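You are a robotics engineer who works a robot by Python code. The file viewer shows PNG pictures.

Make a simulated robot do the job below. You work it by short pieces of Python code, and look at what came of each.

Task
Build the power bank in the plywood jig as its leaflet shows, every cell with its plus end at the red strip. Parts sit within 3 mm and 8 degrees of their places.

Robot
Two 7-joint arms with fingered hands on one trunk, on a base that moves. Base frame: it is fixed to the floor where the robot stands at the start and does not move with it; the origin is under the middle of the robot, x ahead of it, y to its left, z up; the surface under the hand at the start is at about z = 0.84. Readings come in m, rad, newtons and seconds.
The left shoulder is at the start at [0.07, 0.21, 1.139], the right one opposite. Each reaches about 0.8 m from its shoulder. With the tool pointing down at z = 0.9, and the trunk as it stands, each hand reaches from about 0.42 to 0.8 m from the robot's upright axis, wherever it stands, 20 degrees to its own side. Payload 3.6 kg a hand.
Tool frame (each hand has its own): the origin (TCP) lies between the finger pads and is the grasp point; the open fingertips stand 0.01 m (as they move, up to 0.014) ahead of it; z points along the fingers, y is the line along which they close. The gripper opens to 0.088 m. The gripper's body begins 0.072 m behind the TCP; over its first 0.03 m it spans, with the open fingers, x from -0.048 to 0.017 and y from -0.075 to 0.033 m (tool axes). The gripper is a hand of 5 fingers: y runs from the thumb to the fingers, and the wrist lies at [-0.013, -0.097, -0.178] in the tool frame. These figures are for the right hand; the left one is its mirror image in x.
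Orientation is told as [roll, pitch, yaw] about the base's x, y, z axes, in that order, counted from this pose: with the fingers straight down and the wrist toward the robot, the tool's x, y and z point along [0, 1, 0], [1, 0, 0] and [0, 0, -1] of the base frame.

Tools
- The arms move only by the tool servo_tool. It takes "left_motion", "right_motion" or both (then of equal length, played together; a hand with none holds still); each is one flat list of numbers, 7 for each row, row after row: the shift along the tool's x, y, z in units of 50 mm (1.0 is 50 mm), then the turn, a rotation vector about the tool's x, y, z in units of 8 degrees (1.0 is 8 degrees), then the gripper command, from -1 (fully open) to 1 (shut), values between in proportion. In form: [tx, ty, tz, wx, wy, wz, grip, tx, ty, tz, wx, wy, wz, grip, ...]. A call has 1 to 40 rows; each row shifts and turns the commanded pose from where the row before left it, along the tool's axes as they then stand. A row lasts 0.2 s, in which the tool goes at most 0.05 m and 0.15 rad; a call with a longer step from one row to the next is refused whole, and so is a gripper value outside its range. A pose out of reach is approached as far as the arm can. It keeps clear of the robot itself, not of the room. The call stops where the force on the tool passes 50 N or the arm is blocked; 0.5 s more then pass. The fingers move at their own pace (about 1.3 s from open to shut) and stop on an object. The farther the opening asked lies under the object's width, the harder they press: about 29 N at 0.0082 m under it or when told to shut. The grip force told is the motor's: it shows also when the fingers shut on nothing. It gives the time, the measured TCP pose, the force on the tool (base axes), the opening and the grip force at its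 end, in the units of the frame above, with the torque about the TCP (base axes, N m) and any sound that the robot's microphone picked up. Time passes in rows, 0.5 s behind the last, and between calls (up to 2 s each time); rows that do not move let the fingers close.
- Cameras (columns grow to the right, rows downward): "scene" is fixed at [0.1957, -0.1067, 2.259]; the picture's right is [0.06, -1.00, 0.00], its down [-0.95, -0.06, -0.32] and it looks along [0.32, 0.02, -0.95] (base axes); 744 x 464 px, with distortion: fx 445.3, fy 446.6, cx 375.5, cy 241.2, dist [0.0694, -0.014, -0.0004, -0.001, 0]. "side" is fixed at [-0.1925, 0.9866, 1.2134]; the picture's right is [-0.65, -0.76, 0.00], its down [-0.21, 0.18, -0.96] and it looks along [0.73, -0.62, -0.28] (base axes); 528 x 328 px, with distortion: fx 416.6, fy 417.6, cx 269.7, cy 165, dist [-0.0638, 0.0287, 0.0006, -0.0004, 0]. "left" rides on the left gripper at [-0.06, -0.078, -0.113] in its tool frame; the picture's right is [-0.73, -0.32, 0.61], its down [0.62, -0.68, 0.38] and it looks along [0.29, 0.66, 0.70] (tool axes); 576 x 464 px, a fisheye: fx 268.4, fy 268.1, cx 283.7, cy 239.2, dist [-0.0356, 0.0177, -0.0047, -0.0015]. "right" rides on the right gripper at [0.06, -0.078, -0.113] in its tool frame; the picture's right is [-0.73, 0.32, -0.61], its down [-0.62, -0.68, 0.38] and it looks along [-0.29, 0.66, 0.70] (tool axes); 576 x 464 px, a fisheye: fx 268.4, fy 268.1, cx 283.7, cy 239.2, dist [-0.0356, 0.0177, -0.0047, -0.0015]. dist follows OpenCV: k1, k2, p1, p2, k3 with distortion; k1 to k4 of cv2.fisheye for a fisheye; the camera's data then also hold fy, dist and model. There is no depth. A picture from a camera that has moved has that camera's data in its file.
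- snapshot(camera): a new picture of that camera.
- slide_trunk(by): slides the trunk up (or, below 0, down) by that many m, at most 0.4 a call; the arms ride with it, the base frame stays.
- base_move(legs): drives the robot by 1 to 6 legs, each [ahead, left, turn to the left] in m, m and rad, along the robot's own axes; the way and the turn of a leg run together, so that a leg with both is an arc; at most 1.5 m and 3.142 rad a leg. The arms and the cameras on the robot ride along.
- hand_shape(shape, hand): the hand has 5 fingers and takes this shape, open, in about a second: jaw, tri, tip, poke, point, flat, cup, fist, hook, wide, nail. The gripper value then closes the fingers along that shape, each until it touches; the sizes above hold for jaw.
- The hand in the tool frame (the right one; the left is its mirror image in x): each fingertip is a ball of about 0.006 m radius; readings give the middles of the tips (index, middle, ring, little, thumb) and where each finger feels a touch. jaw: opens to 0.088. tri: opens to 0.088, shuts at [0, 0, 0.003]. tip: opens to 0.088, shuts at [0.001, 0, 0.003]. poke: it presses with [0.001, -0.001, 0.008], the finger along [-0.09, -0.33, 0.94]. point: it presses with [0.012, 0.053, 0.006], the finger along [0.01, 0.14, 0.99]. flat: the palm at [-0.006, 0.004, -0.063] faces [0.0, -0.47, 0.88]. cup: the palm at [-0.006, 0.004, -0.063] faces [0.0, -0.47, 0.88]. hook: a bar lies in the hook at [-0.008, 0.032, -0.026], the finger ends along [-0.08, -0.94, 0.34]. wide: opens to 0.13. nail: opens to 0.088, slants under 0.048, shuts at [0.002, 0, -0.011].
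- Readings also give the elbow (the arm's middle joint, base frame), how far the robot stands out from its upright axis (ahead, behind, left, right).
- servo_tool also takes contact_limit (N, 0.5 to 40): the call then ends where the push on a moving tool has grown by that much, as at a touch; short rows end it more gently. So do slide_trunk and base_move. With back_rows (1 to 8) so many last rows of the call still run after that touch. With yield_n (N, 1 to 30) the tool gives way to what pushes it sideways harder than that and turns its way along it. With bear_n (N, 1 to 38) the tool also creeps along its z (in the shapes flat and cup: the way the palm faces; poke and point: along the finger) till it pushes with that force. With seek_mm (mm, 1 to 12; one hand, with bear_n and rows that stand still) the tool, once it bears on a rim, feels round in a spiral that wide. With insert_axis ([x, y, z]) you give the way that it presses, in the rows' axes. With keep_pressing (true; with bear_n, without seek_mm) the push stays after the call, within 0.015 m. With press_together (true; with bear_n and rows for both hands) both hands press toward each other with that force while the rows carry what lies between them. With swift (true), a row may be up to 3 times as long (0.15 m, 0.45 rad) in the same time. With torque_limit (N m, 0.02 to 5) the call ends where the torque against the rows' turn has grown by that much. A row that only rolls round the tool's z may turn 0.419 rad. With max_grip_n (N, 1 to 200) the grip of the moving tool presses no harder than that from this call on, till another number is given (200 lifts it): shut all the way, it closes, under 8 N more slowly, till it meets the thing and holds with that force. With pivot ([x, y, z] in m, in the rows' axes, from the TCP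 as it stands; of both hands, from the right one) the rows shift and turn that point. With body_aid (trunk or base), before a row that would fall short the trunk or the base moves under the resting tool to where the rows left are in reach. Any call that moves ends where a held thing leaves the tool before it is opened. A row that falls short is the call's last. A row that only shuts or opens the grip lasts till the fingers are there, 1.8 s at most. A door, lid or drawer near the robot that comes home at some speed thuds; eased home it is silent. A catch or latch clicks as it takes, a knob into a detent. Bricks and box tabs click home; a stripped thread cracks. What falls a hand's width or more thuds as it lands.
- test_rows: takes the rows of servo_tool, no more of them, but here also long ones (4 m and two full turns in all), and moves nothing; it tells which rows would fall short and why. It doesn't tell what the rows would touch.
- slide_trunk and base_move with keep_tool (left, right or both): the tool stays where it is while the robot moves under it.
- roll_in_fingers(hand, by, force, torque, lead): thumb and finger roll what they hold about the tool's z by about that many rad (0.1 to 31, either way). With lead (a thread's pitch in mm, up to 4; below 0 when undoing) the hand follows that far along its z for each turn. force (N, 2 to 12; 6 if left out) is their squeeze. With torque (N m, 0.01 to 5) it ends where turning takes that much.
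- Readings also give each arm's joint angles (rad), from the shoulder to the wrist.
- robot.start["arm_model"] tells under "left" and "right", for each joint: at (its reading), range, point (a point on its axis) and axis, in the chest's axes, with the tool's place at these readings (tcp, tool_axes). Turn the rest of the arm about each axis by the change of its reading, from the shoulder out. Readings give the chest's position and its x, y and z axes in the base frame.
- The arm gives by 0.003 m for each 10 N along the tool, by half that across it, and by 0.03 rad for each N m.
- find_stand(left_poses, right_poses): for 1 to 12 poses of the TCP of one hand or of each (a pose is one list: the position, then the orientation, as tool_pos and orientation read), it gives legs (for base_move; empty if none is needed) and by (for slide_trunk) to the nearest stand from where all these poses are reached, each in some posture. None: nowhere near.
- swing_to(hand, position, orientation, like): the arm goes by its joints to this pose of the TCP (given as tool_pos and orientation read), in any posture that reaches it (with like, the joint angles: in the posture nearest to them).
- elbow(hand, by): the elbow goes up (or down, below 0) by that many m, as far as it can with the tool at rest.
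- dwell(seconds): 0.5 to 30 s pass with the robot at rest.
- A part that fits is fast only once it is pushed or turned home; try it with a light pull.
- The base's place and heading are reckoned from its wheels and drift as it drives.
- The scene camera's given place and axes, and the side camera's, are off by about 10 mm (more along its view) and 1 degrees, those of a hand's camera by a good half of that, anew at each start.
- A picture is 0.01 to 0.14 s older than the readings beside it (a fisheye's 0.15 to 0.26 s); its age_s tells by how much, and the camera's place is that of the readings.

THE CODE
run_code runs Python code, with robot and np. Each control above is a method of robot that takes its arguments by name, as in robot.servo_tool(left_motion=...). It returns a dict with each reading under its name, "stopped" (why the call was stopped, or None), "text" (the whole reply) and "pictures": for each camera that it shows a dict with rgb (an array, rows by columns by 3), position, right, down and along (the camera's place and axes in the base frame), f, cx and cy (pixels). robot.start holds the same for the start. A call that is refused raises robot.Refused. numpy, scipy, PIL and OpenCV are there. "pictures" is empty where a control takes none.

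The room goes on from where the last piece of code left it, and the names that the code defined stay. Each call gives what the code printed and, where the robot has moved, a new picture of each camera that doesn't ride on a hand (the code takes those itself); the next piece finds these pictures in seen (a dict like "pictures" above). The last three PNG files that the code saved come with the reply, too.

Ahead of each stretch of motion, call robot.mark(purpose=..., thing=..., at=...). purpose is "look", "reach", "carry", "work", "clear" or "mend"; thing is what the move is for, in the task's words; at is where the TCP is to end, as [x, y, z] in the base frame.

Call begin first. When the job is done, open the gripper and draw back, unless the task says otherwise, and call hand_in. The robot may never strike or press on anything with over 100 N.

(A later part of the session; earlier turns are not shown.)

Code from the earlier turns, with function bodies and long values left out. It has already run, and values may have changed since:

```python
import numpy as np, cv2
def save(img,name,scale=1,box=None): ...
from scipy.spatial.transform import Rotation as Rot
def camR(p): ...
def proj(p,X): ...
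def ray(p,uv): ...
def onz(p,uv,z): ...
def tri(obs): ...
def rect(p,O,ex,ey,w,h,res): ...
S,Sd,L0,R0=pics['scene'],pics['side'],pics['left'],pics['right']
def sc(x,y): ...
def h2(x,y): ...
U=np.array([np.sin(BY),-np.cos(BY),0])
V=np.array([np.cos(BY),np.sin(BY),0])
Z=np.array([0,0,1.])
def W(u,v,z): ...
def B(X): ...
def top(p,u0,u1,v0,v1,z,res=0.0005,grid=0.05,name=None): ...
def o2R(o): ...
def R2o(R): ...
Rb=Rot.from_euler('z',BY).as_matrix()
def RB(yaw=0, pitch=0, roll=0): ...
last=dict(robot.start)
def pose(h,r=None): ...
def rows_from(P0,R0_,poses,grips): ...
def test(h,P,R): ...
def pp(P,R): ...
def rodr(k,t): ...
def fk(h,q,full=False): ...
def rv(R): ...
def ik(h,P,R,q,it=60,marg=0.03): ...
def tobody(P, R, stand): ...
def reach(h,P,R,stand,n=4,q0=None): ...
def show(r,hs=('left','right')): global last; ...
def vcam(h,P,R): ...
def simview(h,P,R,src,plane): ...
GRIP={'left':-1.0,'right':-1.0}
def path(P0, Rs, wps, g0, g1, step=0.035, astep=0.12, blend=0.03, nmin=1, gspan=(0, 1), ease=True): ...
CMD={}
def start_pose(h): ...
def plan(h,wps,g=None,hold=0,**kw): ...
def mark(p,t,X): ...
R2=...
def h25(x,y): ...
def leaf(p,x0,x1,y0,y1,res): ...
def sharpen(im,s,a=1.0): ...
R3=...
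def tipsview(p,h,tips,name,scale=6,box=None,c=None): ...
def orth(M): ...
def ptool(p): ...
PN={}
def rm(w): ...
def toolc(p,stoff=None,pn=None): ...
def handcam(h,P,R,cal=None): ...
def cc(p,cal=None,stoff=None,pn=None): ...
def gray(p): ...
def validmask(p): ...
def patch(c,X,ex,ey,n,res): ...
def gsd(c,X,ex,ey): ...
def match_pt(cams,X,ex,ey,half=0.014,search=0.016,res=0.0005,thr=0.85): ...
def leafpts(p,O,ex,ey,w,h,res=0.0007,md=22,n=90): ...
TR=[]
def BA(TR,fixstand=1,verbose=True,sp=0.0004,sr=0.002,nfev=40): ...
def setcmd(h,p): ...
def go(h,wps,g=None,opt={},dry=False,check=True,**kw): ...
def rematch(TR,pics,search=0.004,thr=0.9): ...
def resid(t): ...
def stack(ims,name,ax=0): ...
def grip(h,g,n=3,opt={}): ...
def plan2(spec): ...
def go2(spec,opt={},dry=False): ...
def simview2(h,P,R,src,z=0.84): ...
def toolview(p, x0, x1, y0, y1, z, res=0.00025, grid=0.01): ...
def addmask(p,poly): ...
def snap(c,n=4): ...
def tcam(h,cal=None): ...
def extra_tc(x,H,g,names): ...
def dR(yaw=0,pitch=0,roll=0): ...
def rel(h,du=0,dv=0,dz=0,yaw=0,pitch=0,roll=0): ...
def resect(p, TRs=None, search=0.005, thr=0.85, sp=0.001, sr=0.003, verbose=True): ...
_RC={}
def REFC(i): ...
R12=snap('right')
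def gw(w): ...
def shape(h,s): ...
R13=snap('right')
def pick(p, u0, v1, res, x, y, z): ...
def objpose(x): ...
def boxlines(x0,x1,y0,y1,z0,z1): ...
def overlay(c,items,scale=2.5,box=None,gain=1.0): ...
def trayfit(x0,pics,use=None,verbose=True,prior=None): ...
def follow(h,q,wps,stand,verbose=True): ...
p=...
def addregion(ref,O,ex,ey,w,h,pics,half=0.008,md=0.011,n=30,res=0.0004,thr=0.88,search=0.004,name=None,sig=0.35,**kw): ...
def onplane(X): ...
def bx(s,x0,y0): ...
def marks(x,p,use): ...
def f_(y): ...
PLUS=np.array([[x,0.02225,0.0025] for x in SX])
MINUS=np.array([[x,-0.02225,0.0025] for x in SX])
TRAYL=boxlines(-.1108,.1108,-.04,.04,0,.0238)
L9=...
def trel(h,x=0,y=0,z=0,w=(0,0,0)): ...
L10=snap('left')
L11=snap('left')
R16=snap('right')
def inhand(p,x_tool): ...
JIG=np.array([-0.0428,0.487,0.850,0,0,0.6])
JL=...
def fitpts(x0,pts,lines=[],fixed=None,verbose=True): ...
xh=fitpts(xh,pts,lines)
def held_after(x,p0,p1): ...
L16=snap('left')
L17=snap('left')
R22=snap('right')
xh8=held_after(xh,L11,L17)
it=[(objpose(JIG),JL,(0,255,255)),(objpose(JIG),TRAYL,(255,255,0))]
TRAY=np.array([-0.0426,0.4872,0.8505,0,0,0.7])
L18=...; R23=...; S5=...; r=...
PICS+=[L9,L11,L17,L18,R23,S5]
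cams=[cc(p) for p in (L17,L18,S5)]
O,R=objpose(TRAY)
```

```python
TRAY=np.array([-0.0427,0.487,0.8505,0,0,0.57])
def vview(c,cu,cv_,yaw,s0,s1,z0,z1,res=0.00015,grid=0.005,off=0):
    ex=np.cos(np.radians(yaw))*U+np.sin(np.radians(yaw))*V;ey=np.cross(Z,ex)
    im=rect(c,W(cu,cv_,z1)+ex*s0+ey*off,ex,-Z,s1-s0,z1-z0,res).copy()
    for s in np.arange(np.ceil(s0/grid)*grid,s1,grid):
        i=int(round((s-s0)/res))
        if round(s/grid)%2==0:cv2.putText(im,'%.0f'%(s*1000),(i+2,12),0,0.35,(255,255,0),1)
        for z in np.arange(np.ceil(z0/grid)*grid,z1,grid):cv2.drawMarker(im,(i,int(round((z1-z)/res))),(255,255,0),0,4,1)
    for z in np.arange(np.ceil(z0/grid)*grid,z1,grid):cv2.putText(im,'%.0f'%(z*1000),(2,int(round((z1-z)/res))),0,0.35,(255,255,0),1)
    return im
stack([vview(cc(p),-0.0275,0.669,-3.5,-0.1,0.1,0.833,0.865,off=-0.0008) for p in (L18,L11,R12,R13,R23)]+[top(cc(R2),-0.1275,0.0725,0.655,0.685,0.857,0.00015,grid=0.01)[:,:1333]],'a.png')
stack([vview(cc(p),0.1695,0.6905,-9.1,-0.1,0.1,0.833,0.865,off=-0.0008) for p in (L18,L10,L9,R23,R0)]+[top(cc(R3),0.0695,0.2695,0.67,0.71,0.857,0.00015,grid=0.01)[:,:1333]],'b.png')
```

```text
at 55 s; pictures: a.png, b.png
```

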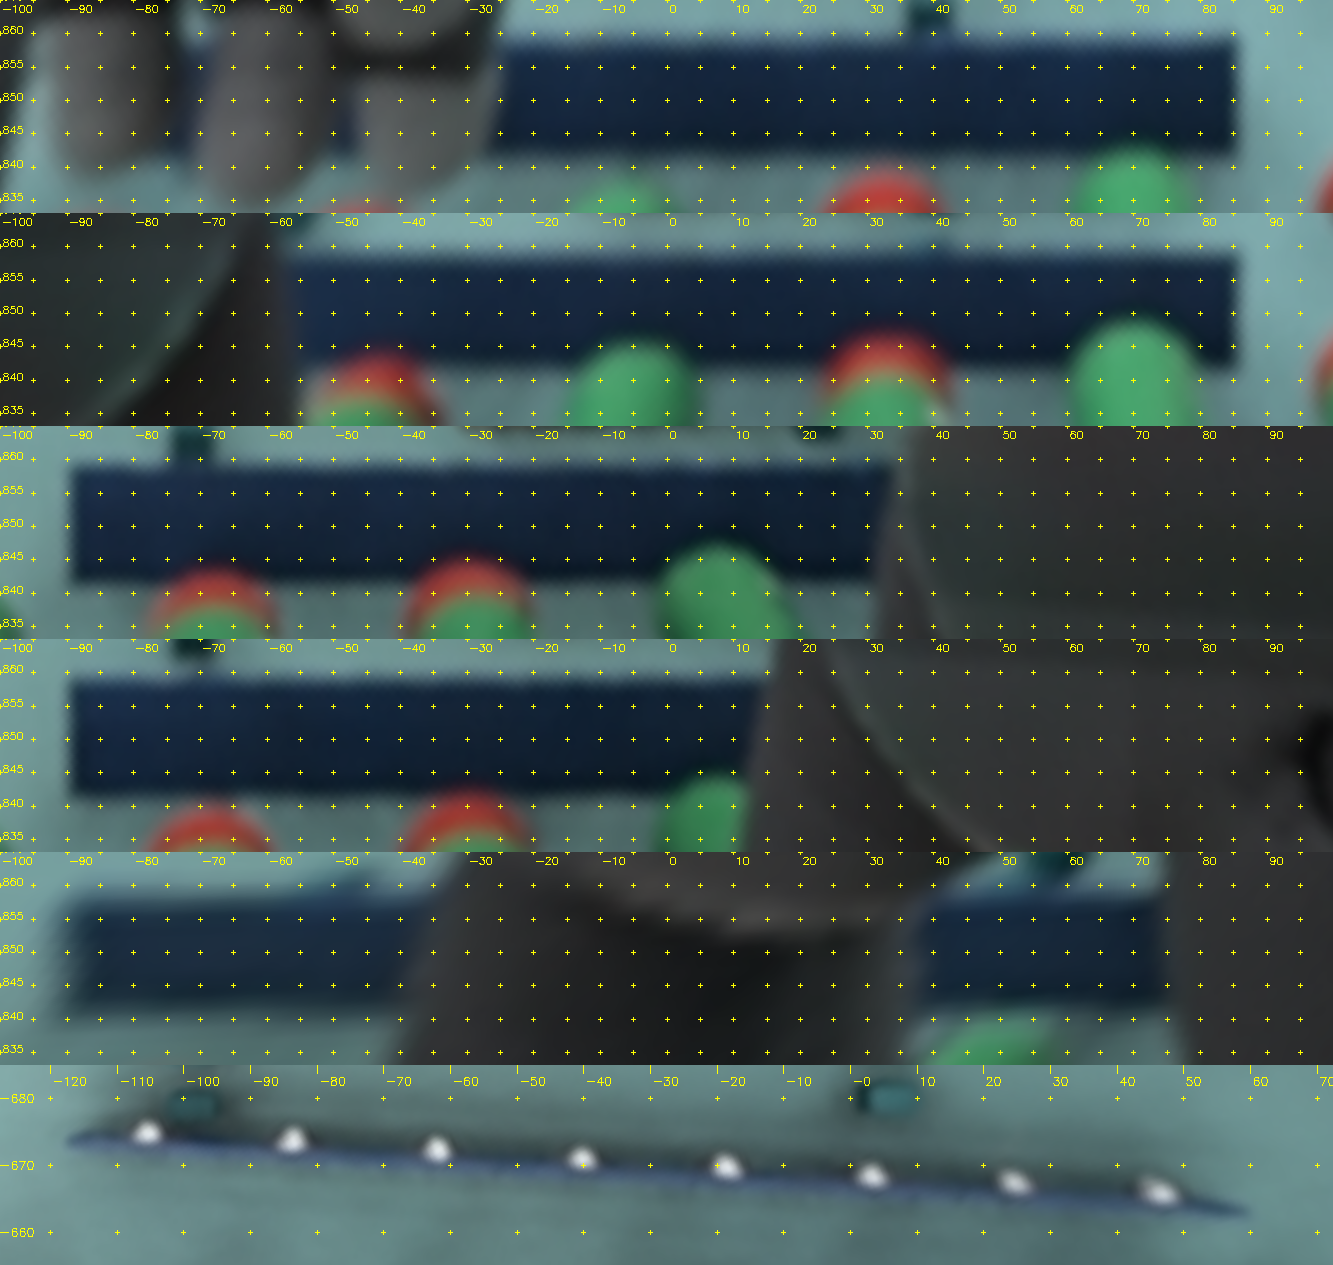

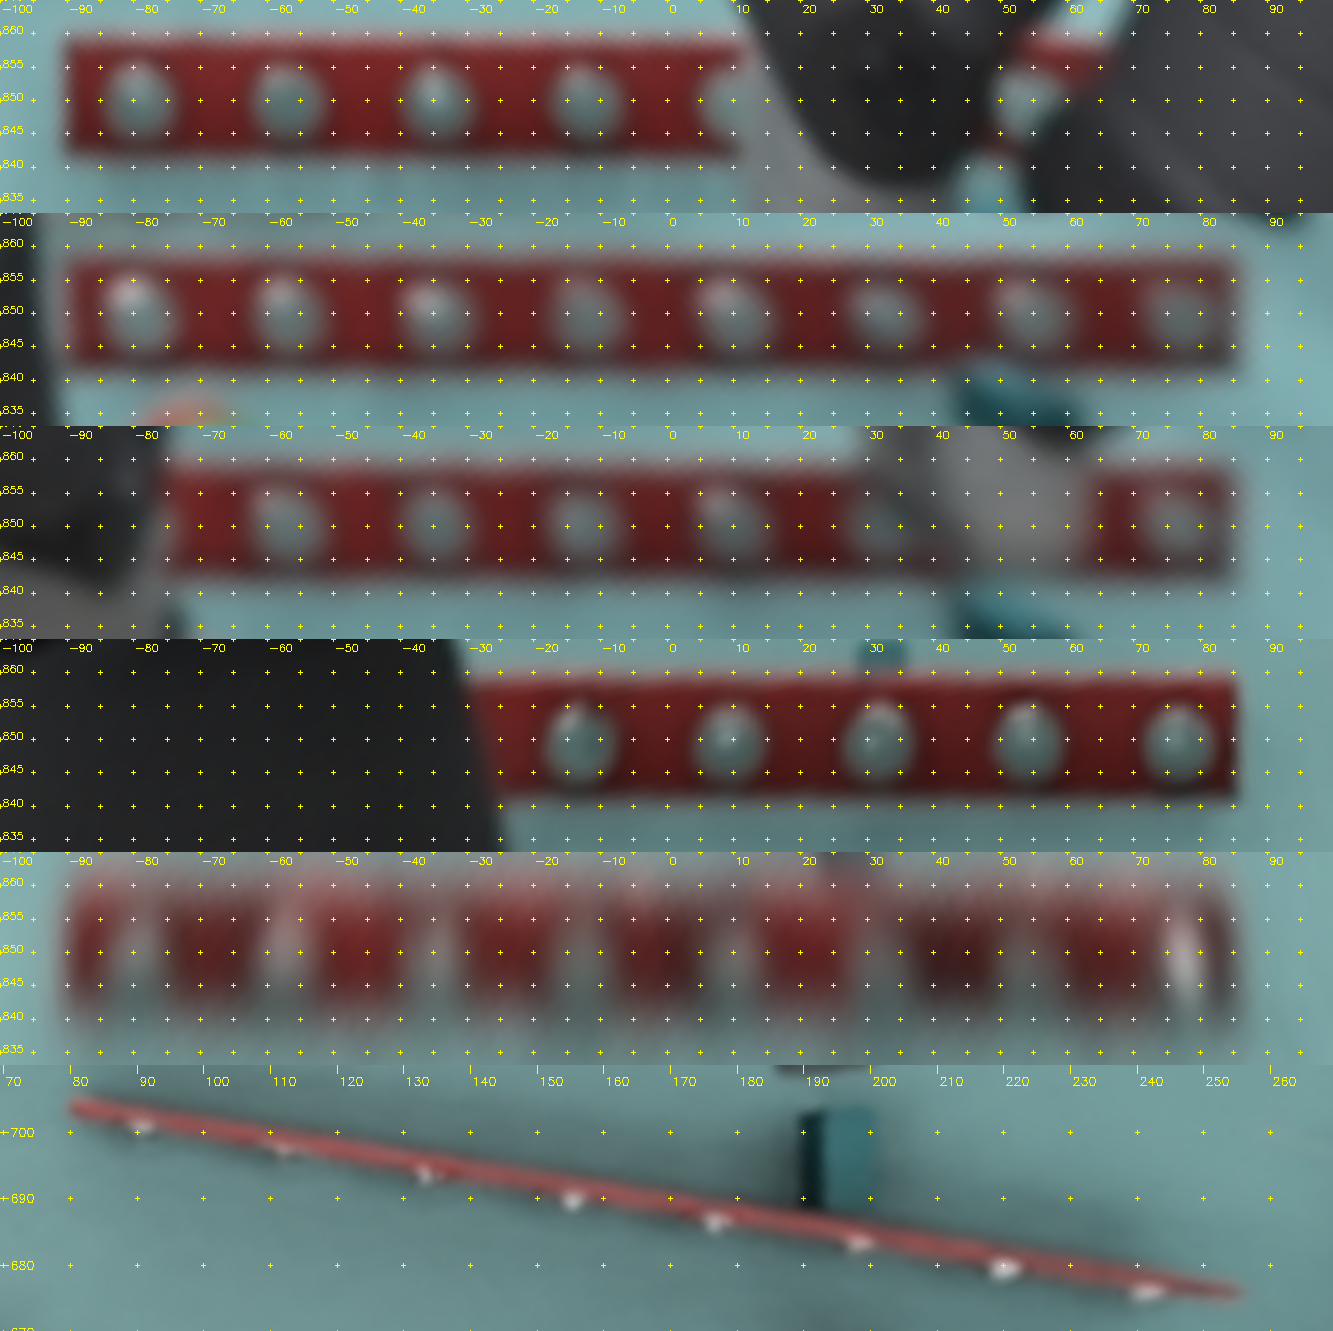

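```python
CMD['left']=toolc(L18);CMD['right']=toolc(R23)
Pb=W(-0.0274,0.6692,0.8575)
mark('reach','the blue strip',Pb)
r=shape('left','tri')
r=go('left',[(W(-0.028,0.655,0.905),RB(-3.5)),(Pb+[0,0,0.018],RB(-3.5))],g=gw(0.014),gspan=(0,0.8),step=0.022,blend=0.02)
print(r['left_fingertips'])
L19=snap('left');R24=snap('right');addmask(R24,[(700,300),(800,0),(1050,0),(1000,480),(830,500)])
resect(L19);resect(R24)
save(L19['rgb'],'a.png',2.5);save(R24['rgb'],'b.png',2.5)
```

```text
left uvz [-33.5 530.1 917.1] rpy [ 0.3 -0.2 -0.2] F [ 0.1 -0.   0.6] w 0.086 gf 0.0 q [1.705, 0.841, -1.862, 2.203, 0.904, -1.073, 1.229]
{'time_s': 56.4, 'stops so far': '1, the hardest at 60 N'} {}
  tips [[-0.0068, 0.0499, 0.0014], [0.0065, 0.0503, 0.0032], [0.0207, -0.0056, -0.0419], [0.0312, -0.0079, -0.0471], [0.0002, -0.0494, 0.0013]]
left uvz [-26.8 670.3 875.1] rpy [-0.1  0.  -3.4] F [-0.6 -0.3 -0.6] w 0.012 gf 0.1 q [1.588, 0.497, -1.841, 1.567, 1.066, -0.841, 0.923]
{'time_s': 59.6, "left joints allow a turn about the tool's z of": [1.571, -1.745], 'stops so far': '1, the hardest at 60 N'} {}
  err mm [ 0.6  1.1 -0.4] deg [-0.01 -0.11  0.06]
[[-0.0068, 0.0126, 0.0035], [0.0079, 0.013, 0.0034], [0.0213, -0.0061, -0.0462], [0.0316, -0.0069, -0.0529], [0.0005, -0.0131, 0.0028]]
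left 59 n 62 med 0.12 corr [ 0.7  1.  -0.2] [0.08 0.1  0.22] sd [0.2 0.2 0.3] tool [-25.9 669.2 875.7] [-0.11  0.1  -3.42]
right 60 n 37 med 0.08 corr [-0.2 -0.8 -0.1] [-0.02  0.04 -0.02] sd [0.2 0.1 0.3] tool [153.7 533.4 920.6] [-0.29 -0.26 74.42]
at 60 s; pictures: scene, side, a.png, b.png
```

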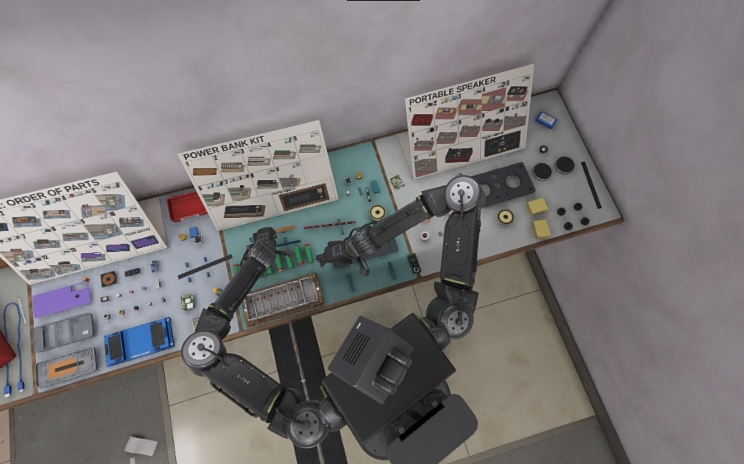

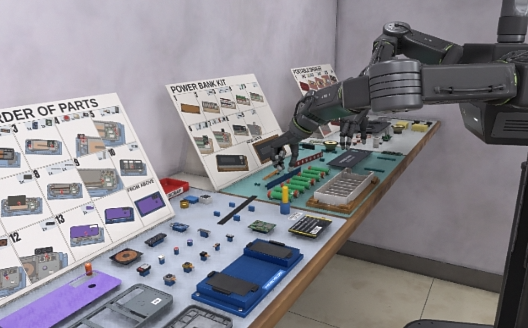

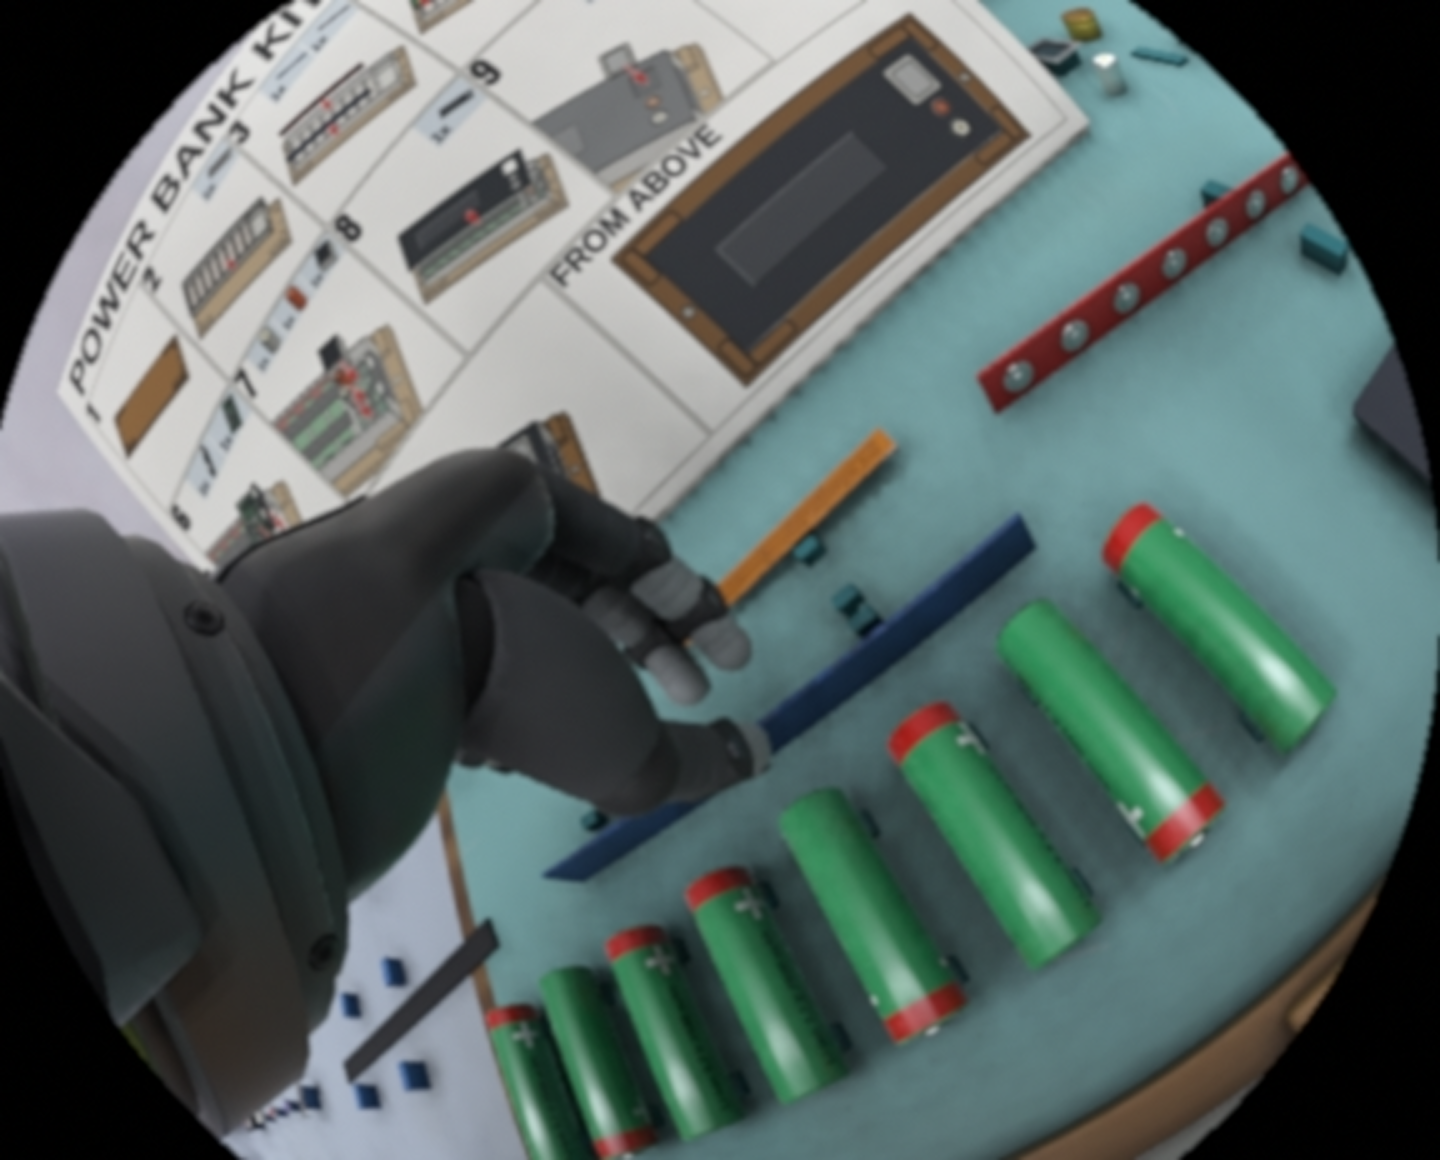

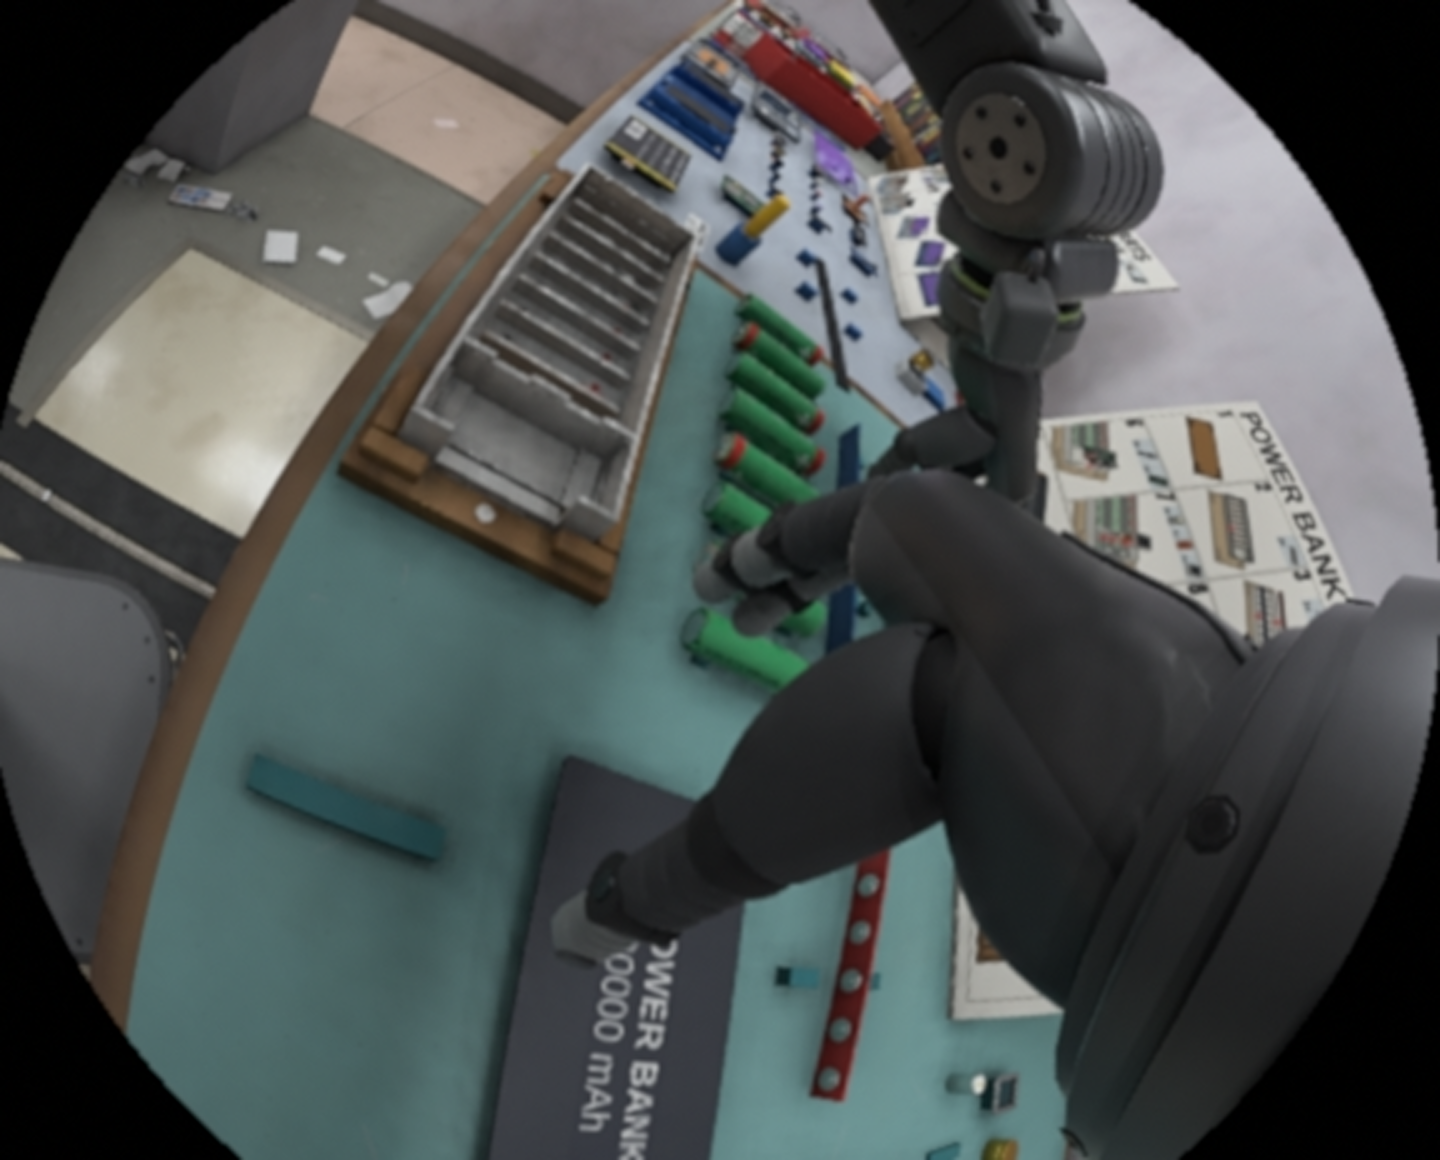

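```python
STRIPL=boxlines(-0.0879,0.0879,-0.0008,0.0008,0,0.016)
xb=np.array([-0.0294,0.6692,0.8415,0,0,-3.52])
def tiplines(p):
    P,R=toolc(p);c=cc(p);L=[]
    for t in p['tips']:
        X=P+R@t;d=X-c['position'];d/=np.linalg.norm(d);a=np.cross(d,Z);a/=np.linalg.norm(a);b=np.cross(d,a)
        an=np.linspace(0,2*np.pi,17);Q=X+0.006*(np.cos(an)[:,None]*a+np.sin(an)[:,None]*b);L+=[(Q[k],Q[k+1]) for k in range(16)]
    return ((np.zeros(3),np.eye(3)),L,(255,0,255))
save(overlay(cc(L19),[(objpose(xb),STRIPL,(255,255,0)),tiplines(L19)],6,(205,190,435,365),1.3),'a.png')
top(cc(L19),-0.19,0.11,0.565,0.70,0.8505,0.0002,grid=0.01,name='b.png');
```

```text
at 60 s; pictures: a.png, b.png
```

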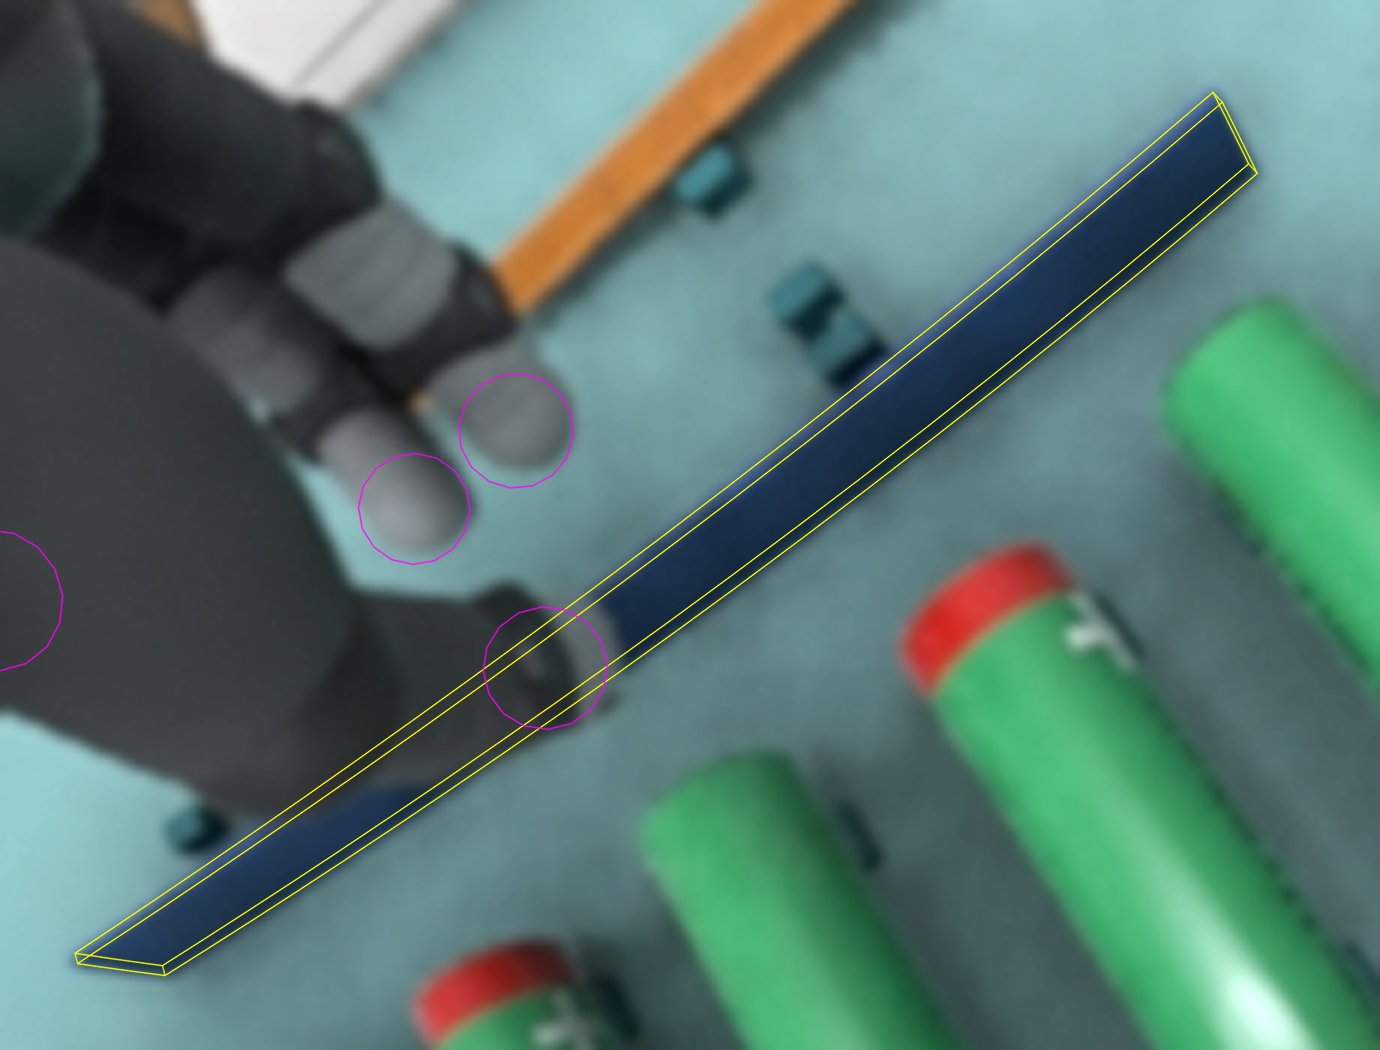

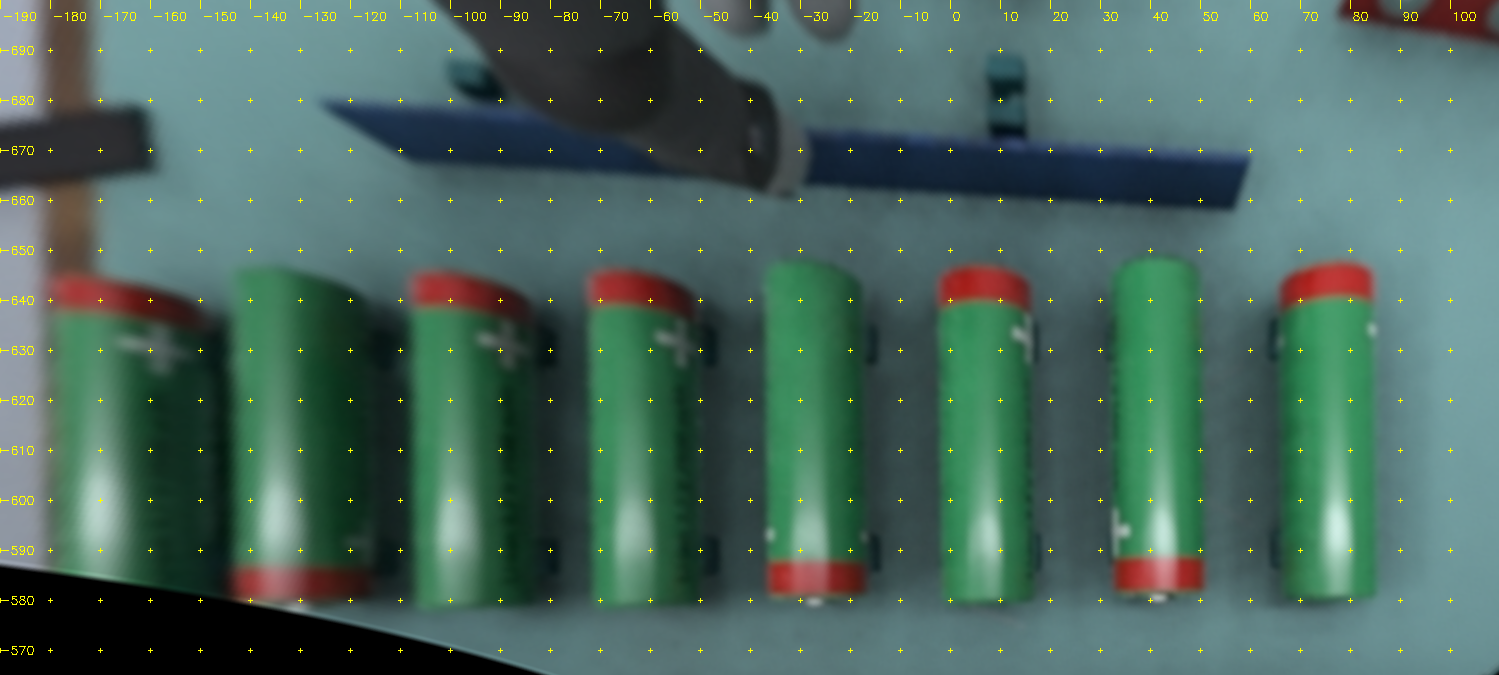

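```python
CMD['left']=toolc(L19)
Pb=W(-0.0289,0.6693,0.8575)
r=go('left',[(Pb+[0,0,0.008],RB(-3.5)),(Pb,RB(-3.5))],step=0.006,blend=0.003)
if 'left_touch' not in r:
    L20=snap('left');resect(L20)
    save(overlay(cc(L20),[(objpose(xb),STRIPL,(255,255,0)),tiplines(L20)],6,(190,170,435,365),1.3),'a.png')
```

```text
left uvz [-30.3 670.3 857.8] rpy [-0.1  0.  -3.4] F [-0.3 -0.5  0.1] w 0.012 gf 0.1 q [1.576, 0.49, -1.876, 1.548, 1.047, -0.801, 0.939]
{'time_s': 61.0, "left joints allow a turn about the tool's z of": [1.571, -1.745], 'stops so far': '1, the hardest at 60 N'} {}
  err mm [-1.4  1.   0.3] deg [-0.01 -0.11  0.06]
left 61 n 53 med 0.12 corr [1.7 0.8 1.3] [0.03 0.05 0.1 ] sd [0.2 0.2 0.3] tool [-29.9 669.2 859.8] [-0.13  0.03 -3.5 ]
at 61 s; pictures: scene, side, a.png
```

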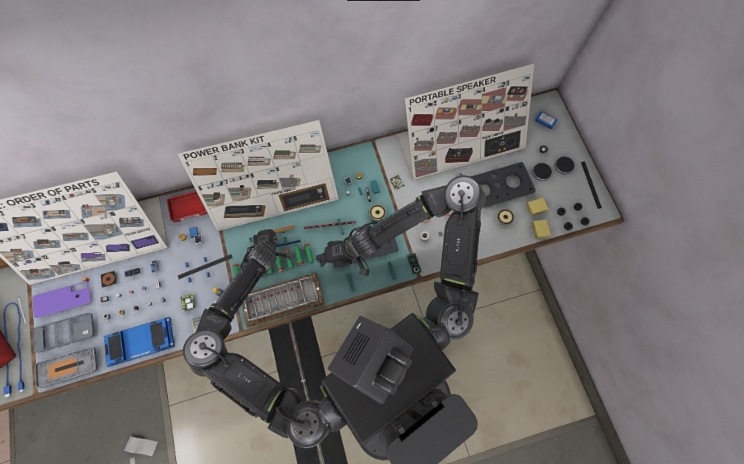

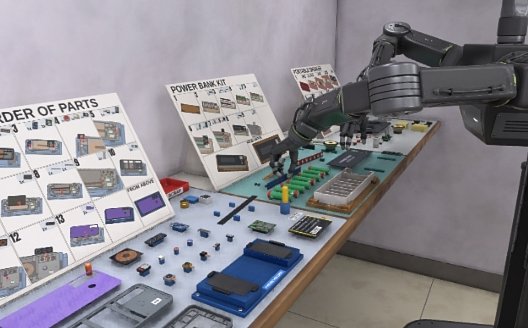

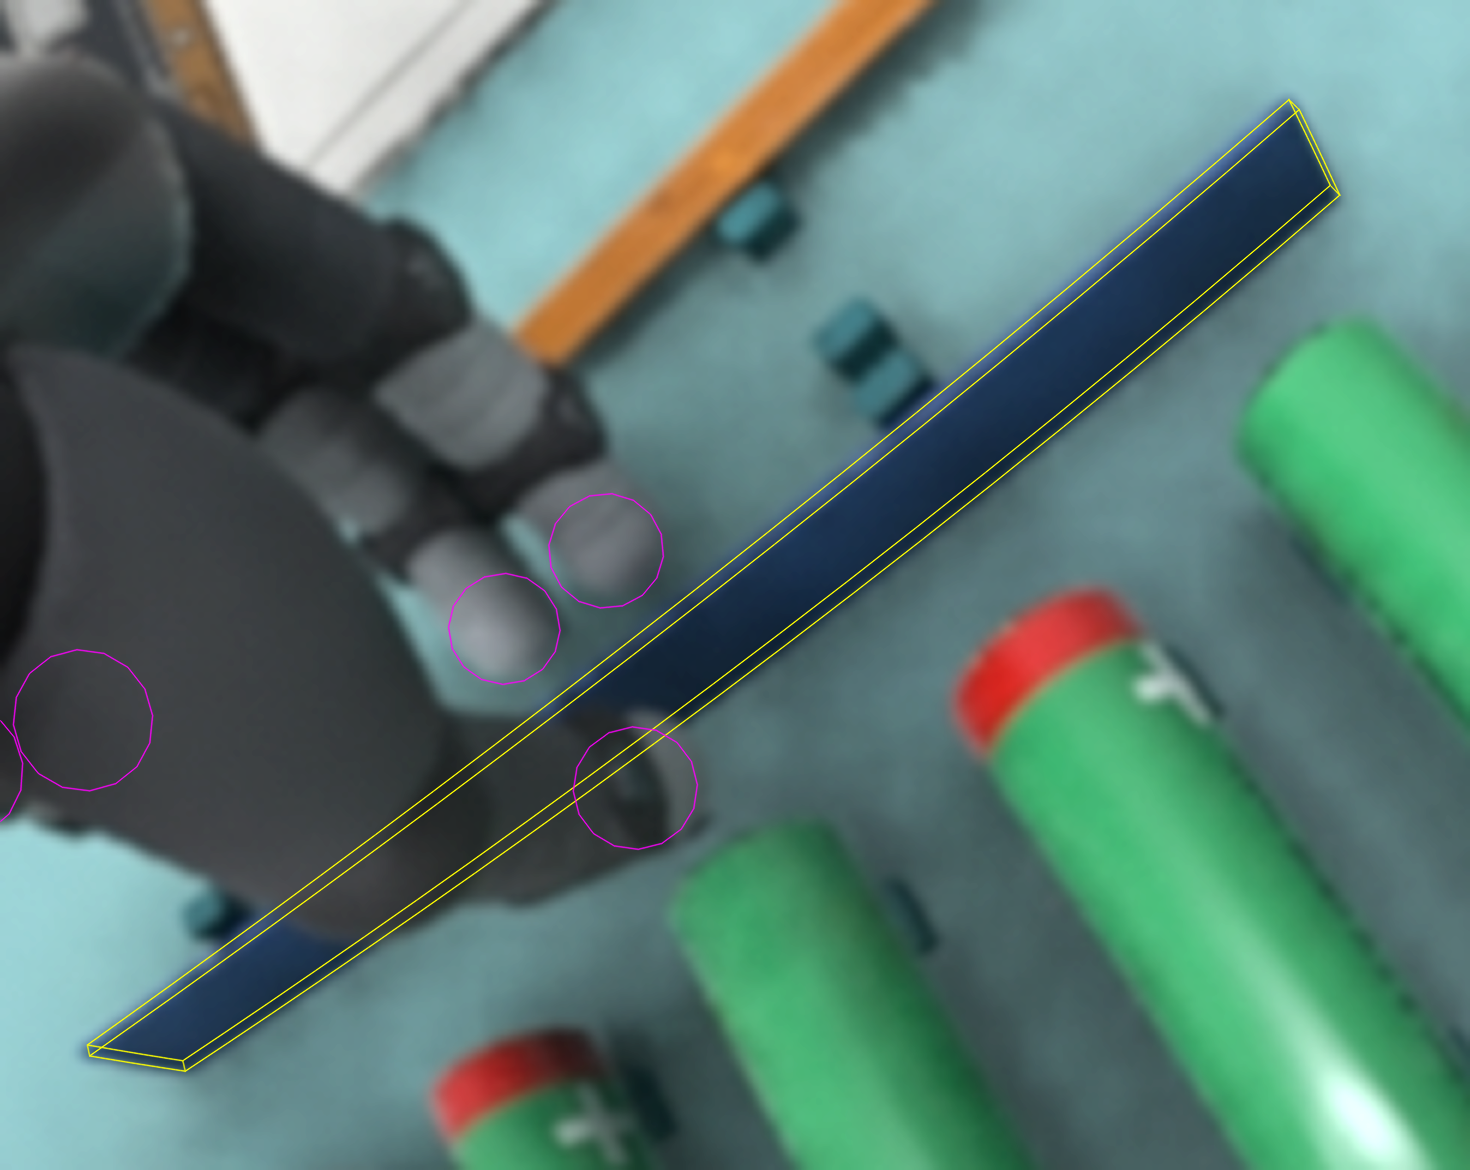

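```python
import inspect
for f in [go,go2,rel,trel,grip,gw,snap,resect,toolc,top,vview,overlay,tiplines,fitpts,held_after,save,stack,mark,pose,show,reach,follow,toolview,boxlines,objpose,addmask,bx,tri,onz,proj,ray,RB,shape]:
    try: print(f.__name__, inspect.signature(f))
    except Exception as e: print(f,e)
print(last.keys())
print(last['text'])
print(CMD['left'], GRIP)
print(B(toolc(L20)[0]), dR(toolc(L20)[1]))
p=snap('left','L21'); 
save(p['rgb'],'a',2)
```

```text
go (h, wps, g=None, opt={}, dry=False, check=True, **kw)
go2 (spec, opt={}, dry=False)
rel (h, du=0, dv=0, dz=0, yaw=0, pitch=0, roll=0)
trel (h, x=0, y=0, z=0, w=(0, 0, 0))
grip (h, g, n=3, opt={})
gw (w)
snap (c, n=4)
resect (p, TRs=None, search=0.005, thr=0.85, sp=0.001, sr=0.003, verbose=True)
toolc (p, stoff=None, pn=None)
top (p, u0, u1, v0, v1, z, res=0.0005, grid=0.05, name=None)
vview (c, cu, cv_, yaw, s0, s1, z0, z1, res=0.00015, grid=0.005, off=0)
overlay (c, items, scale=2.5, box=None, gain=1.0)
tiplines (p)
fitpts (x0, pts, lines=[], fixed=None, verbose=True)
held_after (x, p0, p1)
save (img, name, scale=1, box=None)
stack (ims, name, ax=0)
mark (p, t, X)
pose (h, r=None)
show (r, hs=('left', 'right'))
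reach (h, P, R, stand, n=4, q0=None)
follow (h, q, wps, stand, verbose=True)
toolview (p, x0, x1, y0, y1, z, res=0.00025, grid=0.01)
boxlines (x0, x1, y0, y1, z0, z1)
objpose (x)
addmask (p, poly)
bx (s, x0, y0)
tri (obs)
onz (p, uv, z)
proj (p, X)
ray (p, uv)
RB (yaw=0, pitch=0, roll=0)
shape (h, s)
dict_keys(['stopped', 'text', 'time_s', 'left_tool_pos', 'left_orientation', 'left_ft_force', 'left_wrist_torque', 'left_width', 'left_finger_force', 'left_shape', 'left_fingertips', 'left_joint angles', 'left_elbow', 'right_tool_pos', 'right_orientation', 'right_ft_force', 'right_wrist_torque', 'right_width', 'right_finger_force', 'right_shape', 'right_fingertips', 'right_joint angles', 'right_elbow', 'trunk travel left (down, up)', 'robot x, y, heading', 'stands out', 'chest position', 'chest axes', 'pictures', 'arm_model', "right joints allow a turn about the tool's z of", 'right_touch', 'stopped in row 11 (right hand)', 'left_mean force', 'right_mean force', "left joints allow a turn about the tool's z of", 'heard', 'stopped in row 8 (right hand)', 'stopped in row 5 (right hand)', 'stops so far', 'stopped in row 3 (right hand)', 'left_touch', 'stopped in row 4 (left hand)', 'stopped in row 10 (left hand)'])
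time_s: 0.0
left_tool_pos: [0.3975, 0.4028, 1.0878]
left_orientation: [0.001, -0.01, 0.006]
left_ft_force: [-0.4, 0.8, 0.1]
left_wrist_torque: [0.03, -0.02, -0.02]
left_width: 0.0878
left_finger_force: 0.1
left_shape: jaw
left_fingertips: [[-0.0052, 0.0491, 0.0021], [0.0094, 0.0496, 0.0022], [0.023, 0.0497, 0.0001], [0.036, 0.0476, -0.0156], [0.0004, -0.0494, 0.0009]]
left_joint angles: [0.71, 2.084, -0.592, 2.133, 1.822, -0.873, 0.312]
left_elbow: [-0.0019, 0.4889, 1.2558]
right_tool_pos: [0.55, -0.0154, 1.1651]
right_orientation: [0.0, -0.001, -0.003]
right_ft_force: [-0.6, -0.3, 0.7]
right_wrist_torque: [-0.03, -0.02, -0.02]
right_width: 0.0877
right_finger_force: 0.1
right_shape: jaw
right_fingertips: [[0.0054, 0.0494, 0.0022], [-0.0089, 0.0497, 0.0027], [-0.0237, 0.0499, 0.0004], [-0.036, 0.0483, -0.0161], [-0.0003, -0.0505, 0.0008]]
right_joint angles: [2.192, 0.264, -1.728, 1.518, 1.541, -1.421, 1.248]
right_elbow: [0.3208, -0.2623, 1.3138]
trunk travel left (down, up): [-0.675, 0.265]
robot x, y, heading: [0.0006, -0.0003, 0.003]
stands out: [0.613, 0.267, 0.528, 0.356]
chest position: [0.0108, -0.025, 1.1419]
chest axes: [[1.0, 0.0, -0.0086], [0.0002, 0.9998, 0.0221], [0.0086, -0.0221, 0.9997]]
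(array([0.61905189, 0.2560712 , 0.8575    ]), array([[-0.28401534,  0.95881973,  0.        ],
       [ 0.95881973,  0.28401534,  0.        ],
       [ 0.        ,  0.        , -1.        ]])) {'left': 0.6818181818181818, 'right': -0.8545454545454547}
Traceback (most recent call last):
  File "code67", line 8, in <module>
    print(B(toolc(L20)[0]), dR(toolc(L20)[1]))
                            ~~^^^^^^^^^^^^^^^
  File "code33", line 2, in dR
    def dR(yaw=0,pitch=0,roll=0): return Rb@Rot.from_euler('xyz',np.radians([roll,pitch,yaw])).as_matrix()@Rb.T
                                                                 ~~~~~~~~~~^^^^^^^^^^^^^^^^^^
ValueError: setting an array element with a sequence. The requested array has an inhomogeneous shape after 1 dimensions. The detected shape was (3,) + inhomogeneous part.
at 61 s; pictures: none, as the robot has not moved
```

```python
def ypr(R):
    M=Rb.T@(R@RB(0).T)@Rb
    e=Rot.from_matrix(M).as_euler('xyz',degrees=True)
    return np.round(e[::-1],2)
def pp(PR): return (np.round(B(PR[0])*1000,1), ypr(PR[1]))
print(pp(toolc(L20)), pp(CMD['left']), pp(pose('left')))
L21=snap('left'); resect(L21)
print(pp(toolc(L21)))
print(L21.keys())
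print(last['left_fingertips'], last['left_width'])
im=overlay(cc(L21),[(objpose(xb),STRIPL,(0,255,0)),tiplines(L21)],2.5)
print(type(im))
save(im,'a')
```

```text
(array([-29.9, 669.2, 859.8]), array([-3.5 ,  0.03, -0.13])) (array([-28.9, 669.3, 857.5]), array([-3.5,  0. ,  0. ])) (array([-30.3, 670.3, 857.8]), array([-3.44,  0.  , -0.11]))
left 62 n 53 med 0.12 corr [1.7 0.8 1.3] [0.03 0.05 0.1 ] sd [0.2 0.2 0.3] tool [-29.9 669.2 859.8] [-0.13  0.03 -3.5 ]
(array([-29.9, 669.2, 859.8]), array([-3.5 ,  0.03, -0.13]))
dict_keys(['position', 'right', 'down', 'along', 'f', 'cx', 'cy', 'fy', 'dist', 'model', 'age_s', 'rgb', 'cam', 'f32', 'noise', 'tool', 't', 'id', 'stand', 'settle', 'tips', 'cmd', 'robs'])
[[-0.0068, 0.0126, 0.0035], [0.0079, 0.013, 0.0034], [0.0213, -0.0061, -0.0462], [0.0316, -0.0069, -0.0529], [0.0005, -0.0131, 0.0028]] 0.012
<class 'numpy.ndarray'>
Traceback (most recent call last):
  File "code68", line 13, in <module>
    save(im,'a')
    ~~~~^^^^^^^^
  File "code1", line 19, in save
    Image.fromarray(np.ascontiguousarray(img).astype(np.uint8)).save(name)
    ~~~~~~~~~~~~~~~~~~~~~~~~~~~~~~~~~~~~~~~~~~~~~~~~~~~~~~~~~~~~~~~~^^^^^^
ValueError: unknown file extension:
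at 61 s; pictures: none, as the robot has not moved
```

```python
save(im,'a.png')
save(seen['scene']['rgb'] if 'scene' in seen else snap('scene')['rgb'],'b.png',2)
```

```text
at 61 s; pictures: a.png, b.png
```

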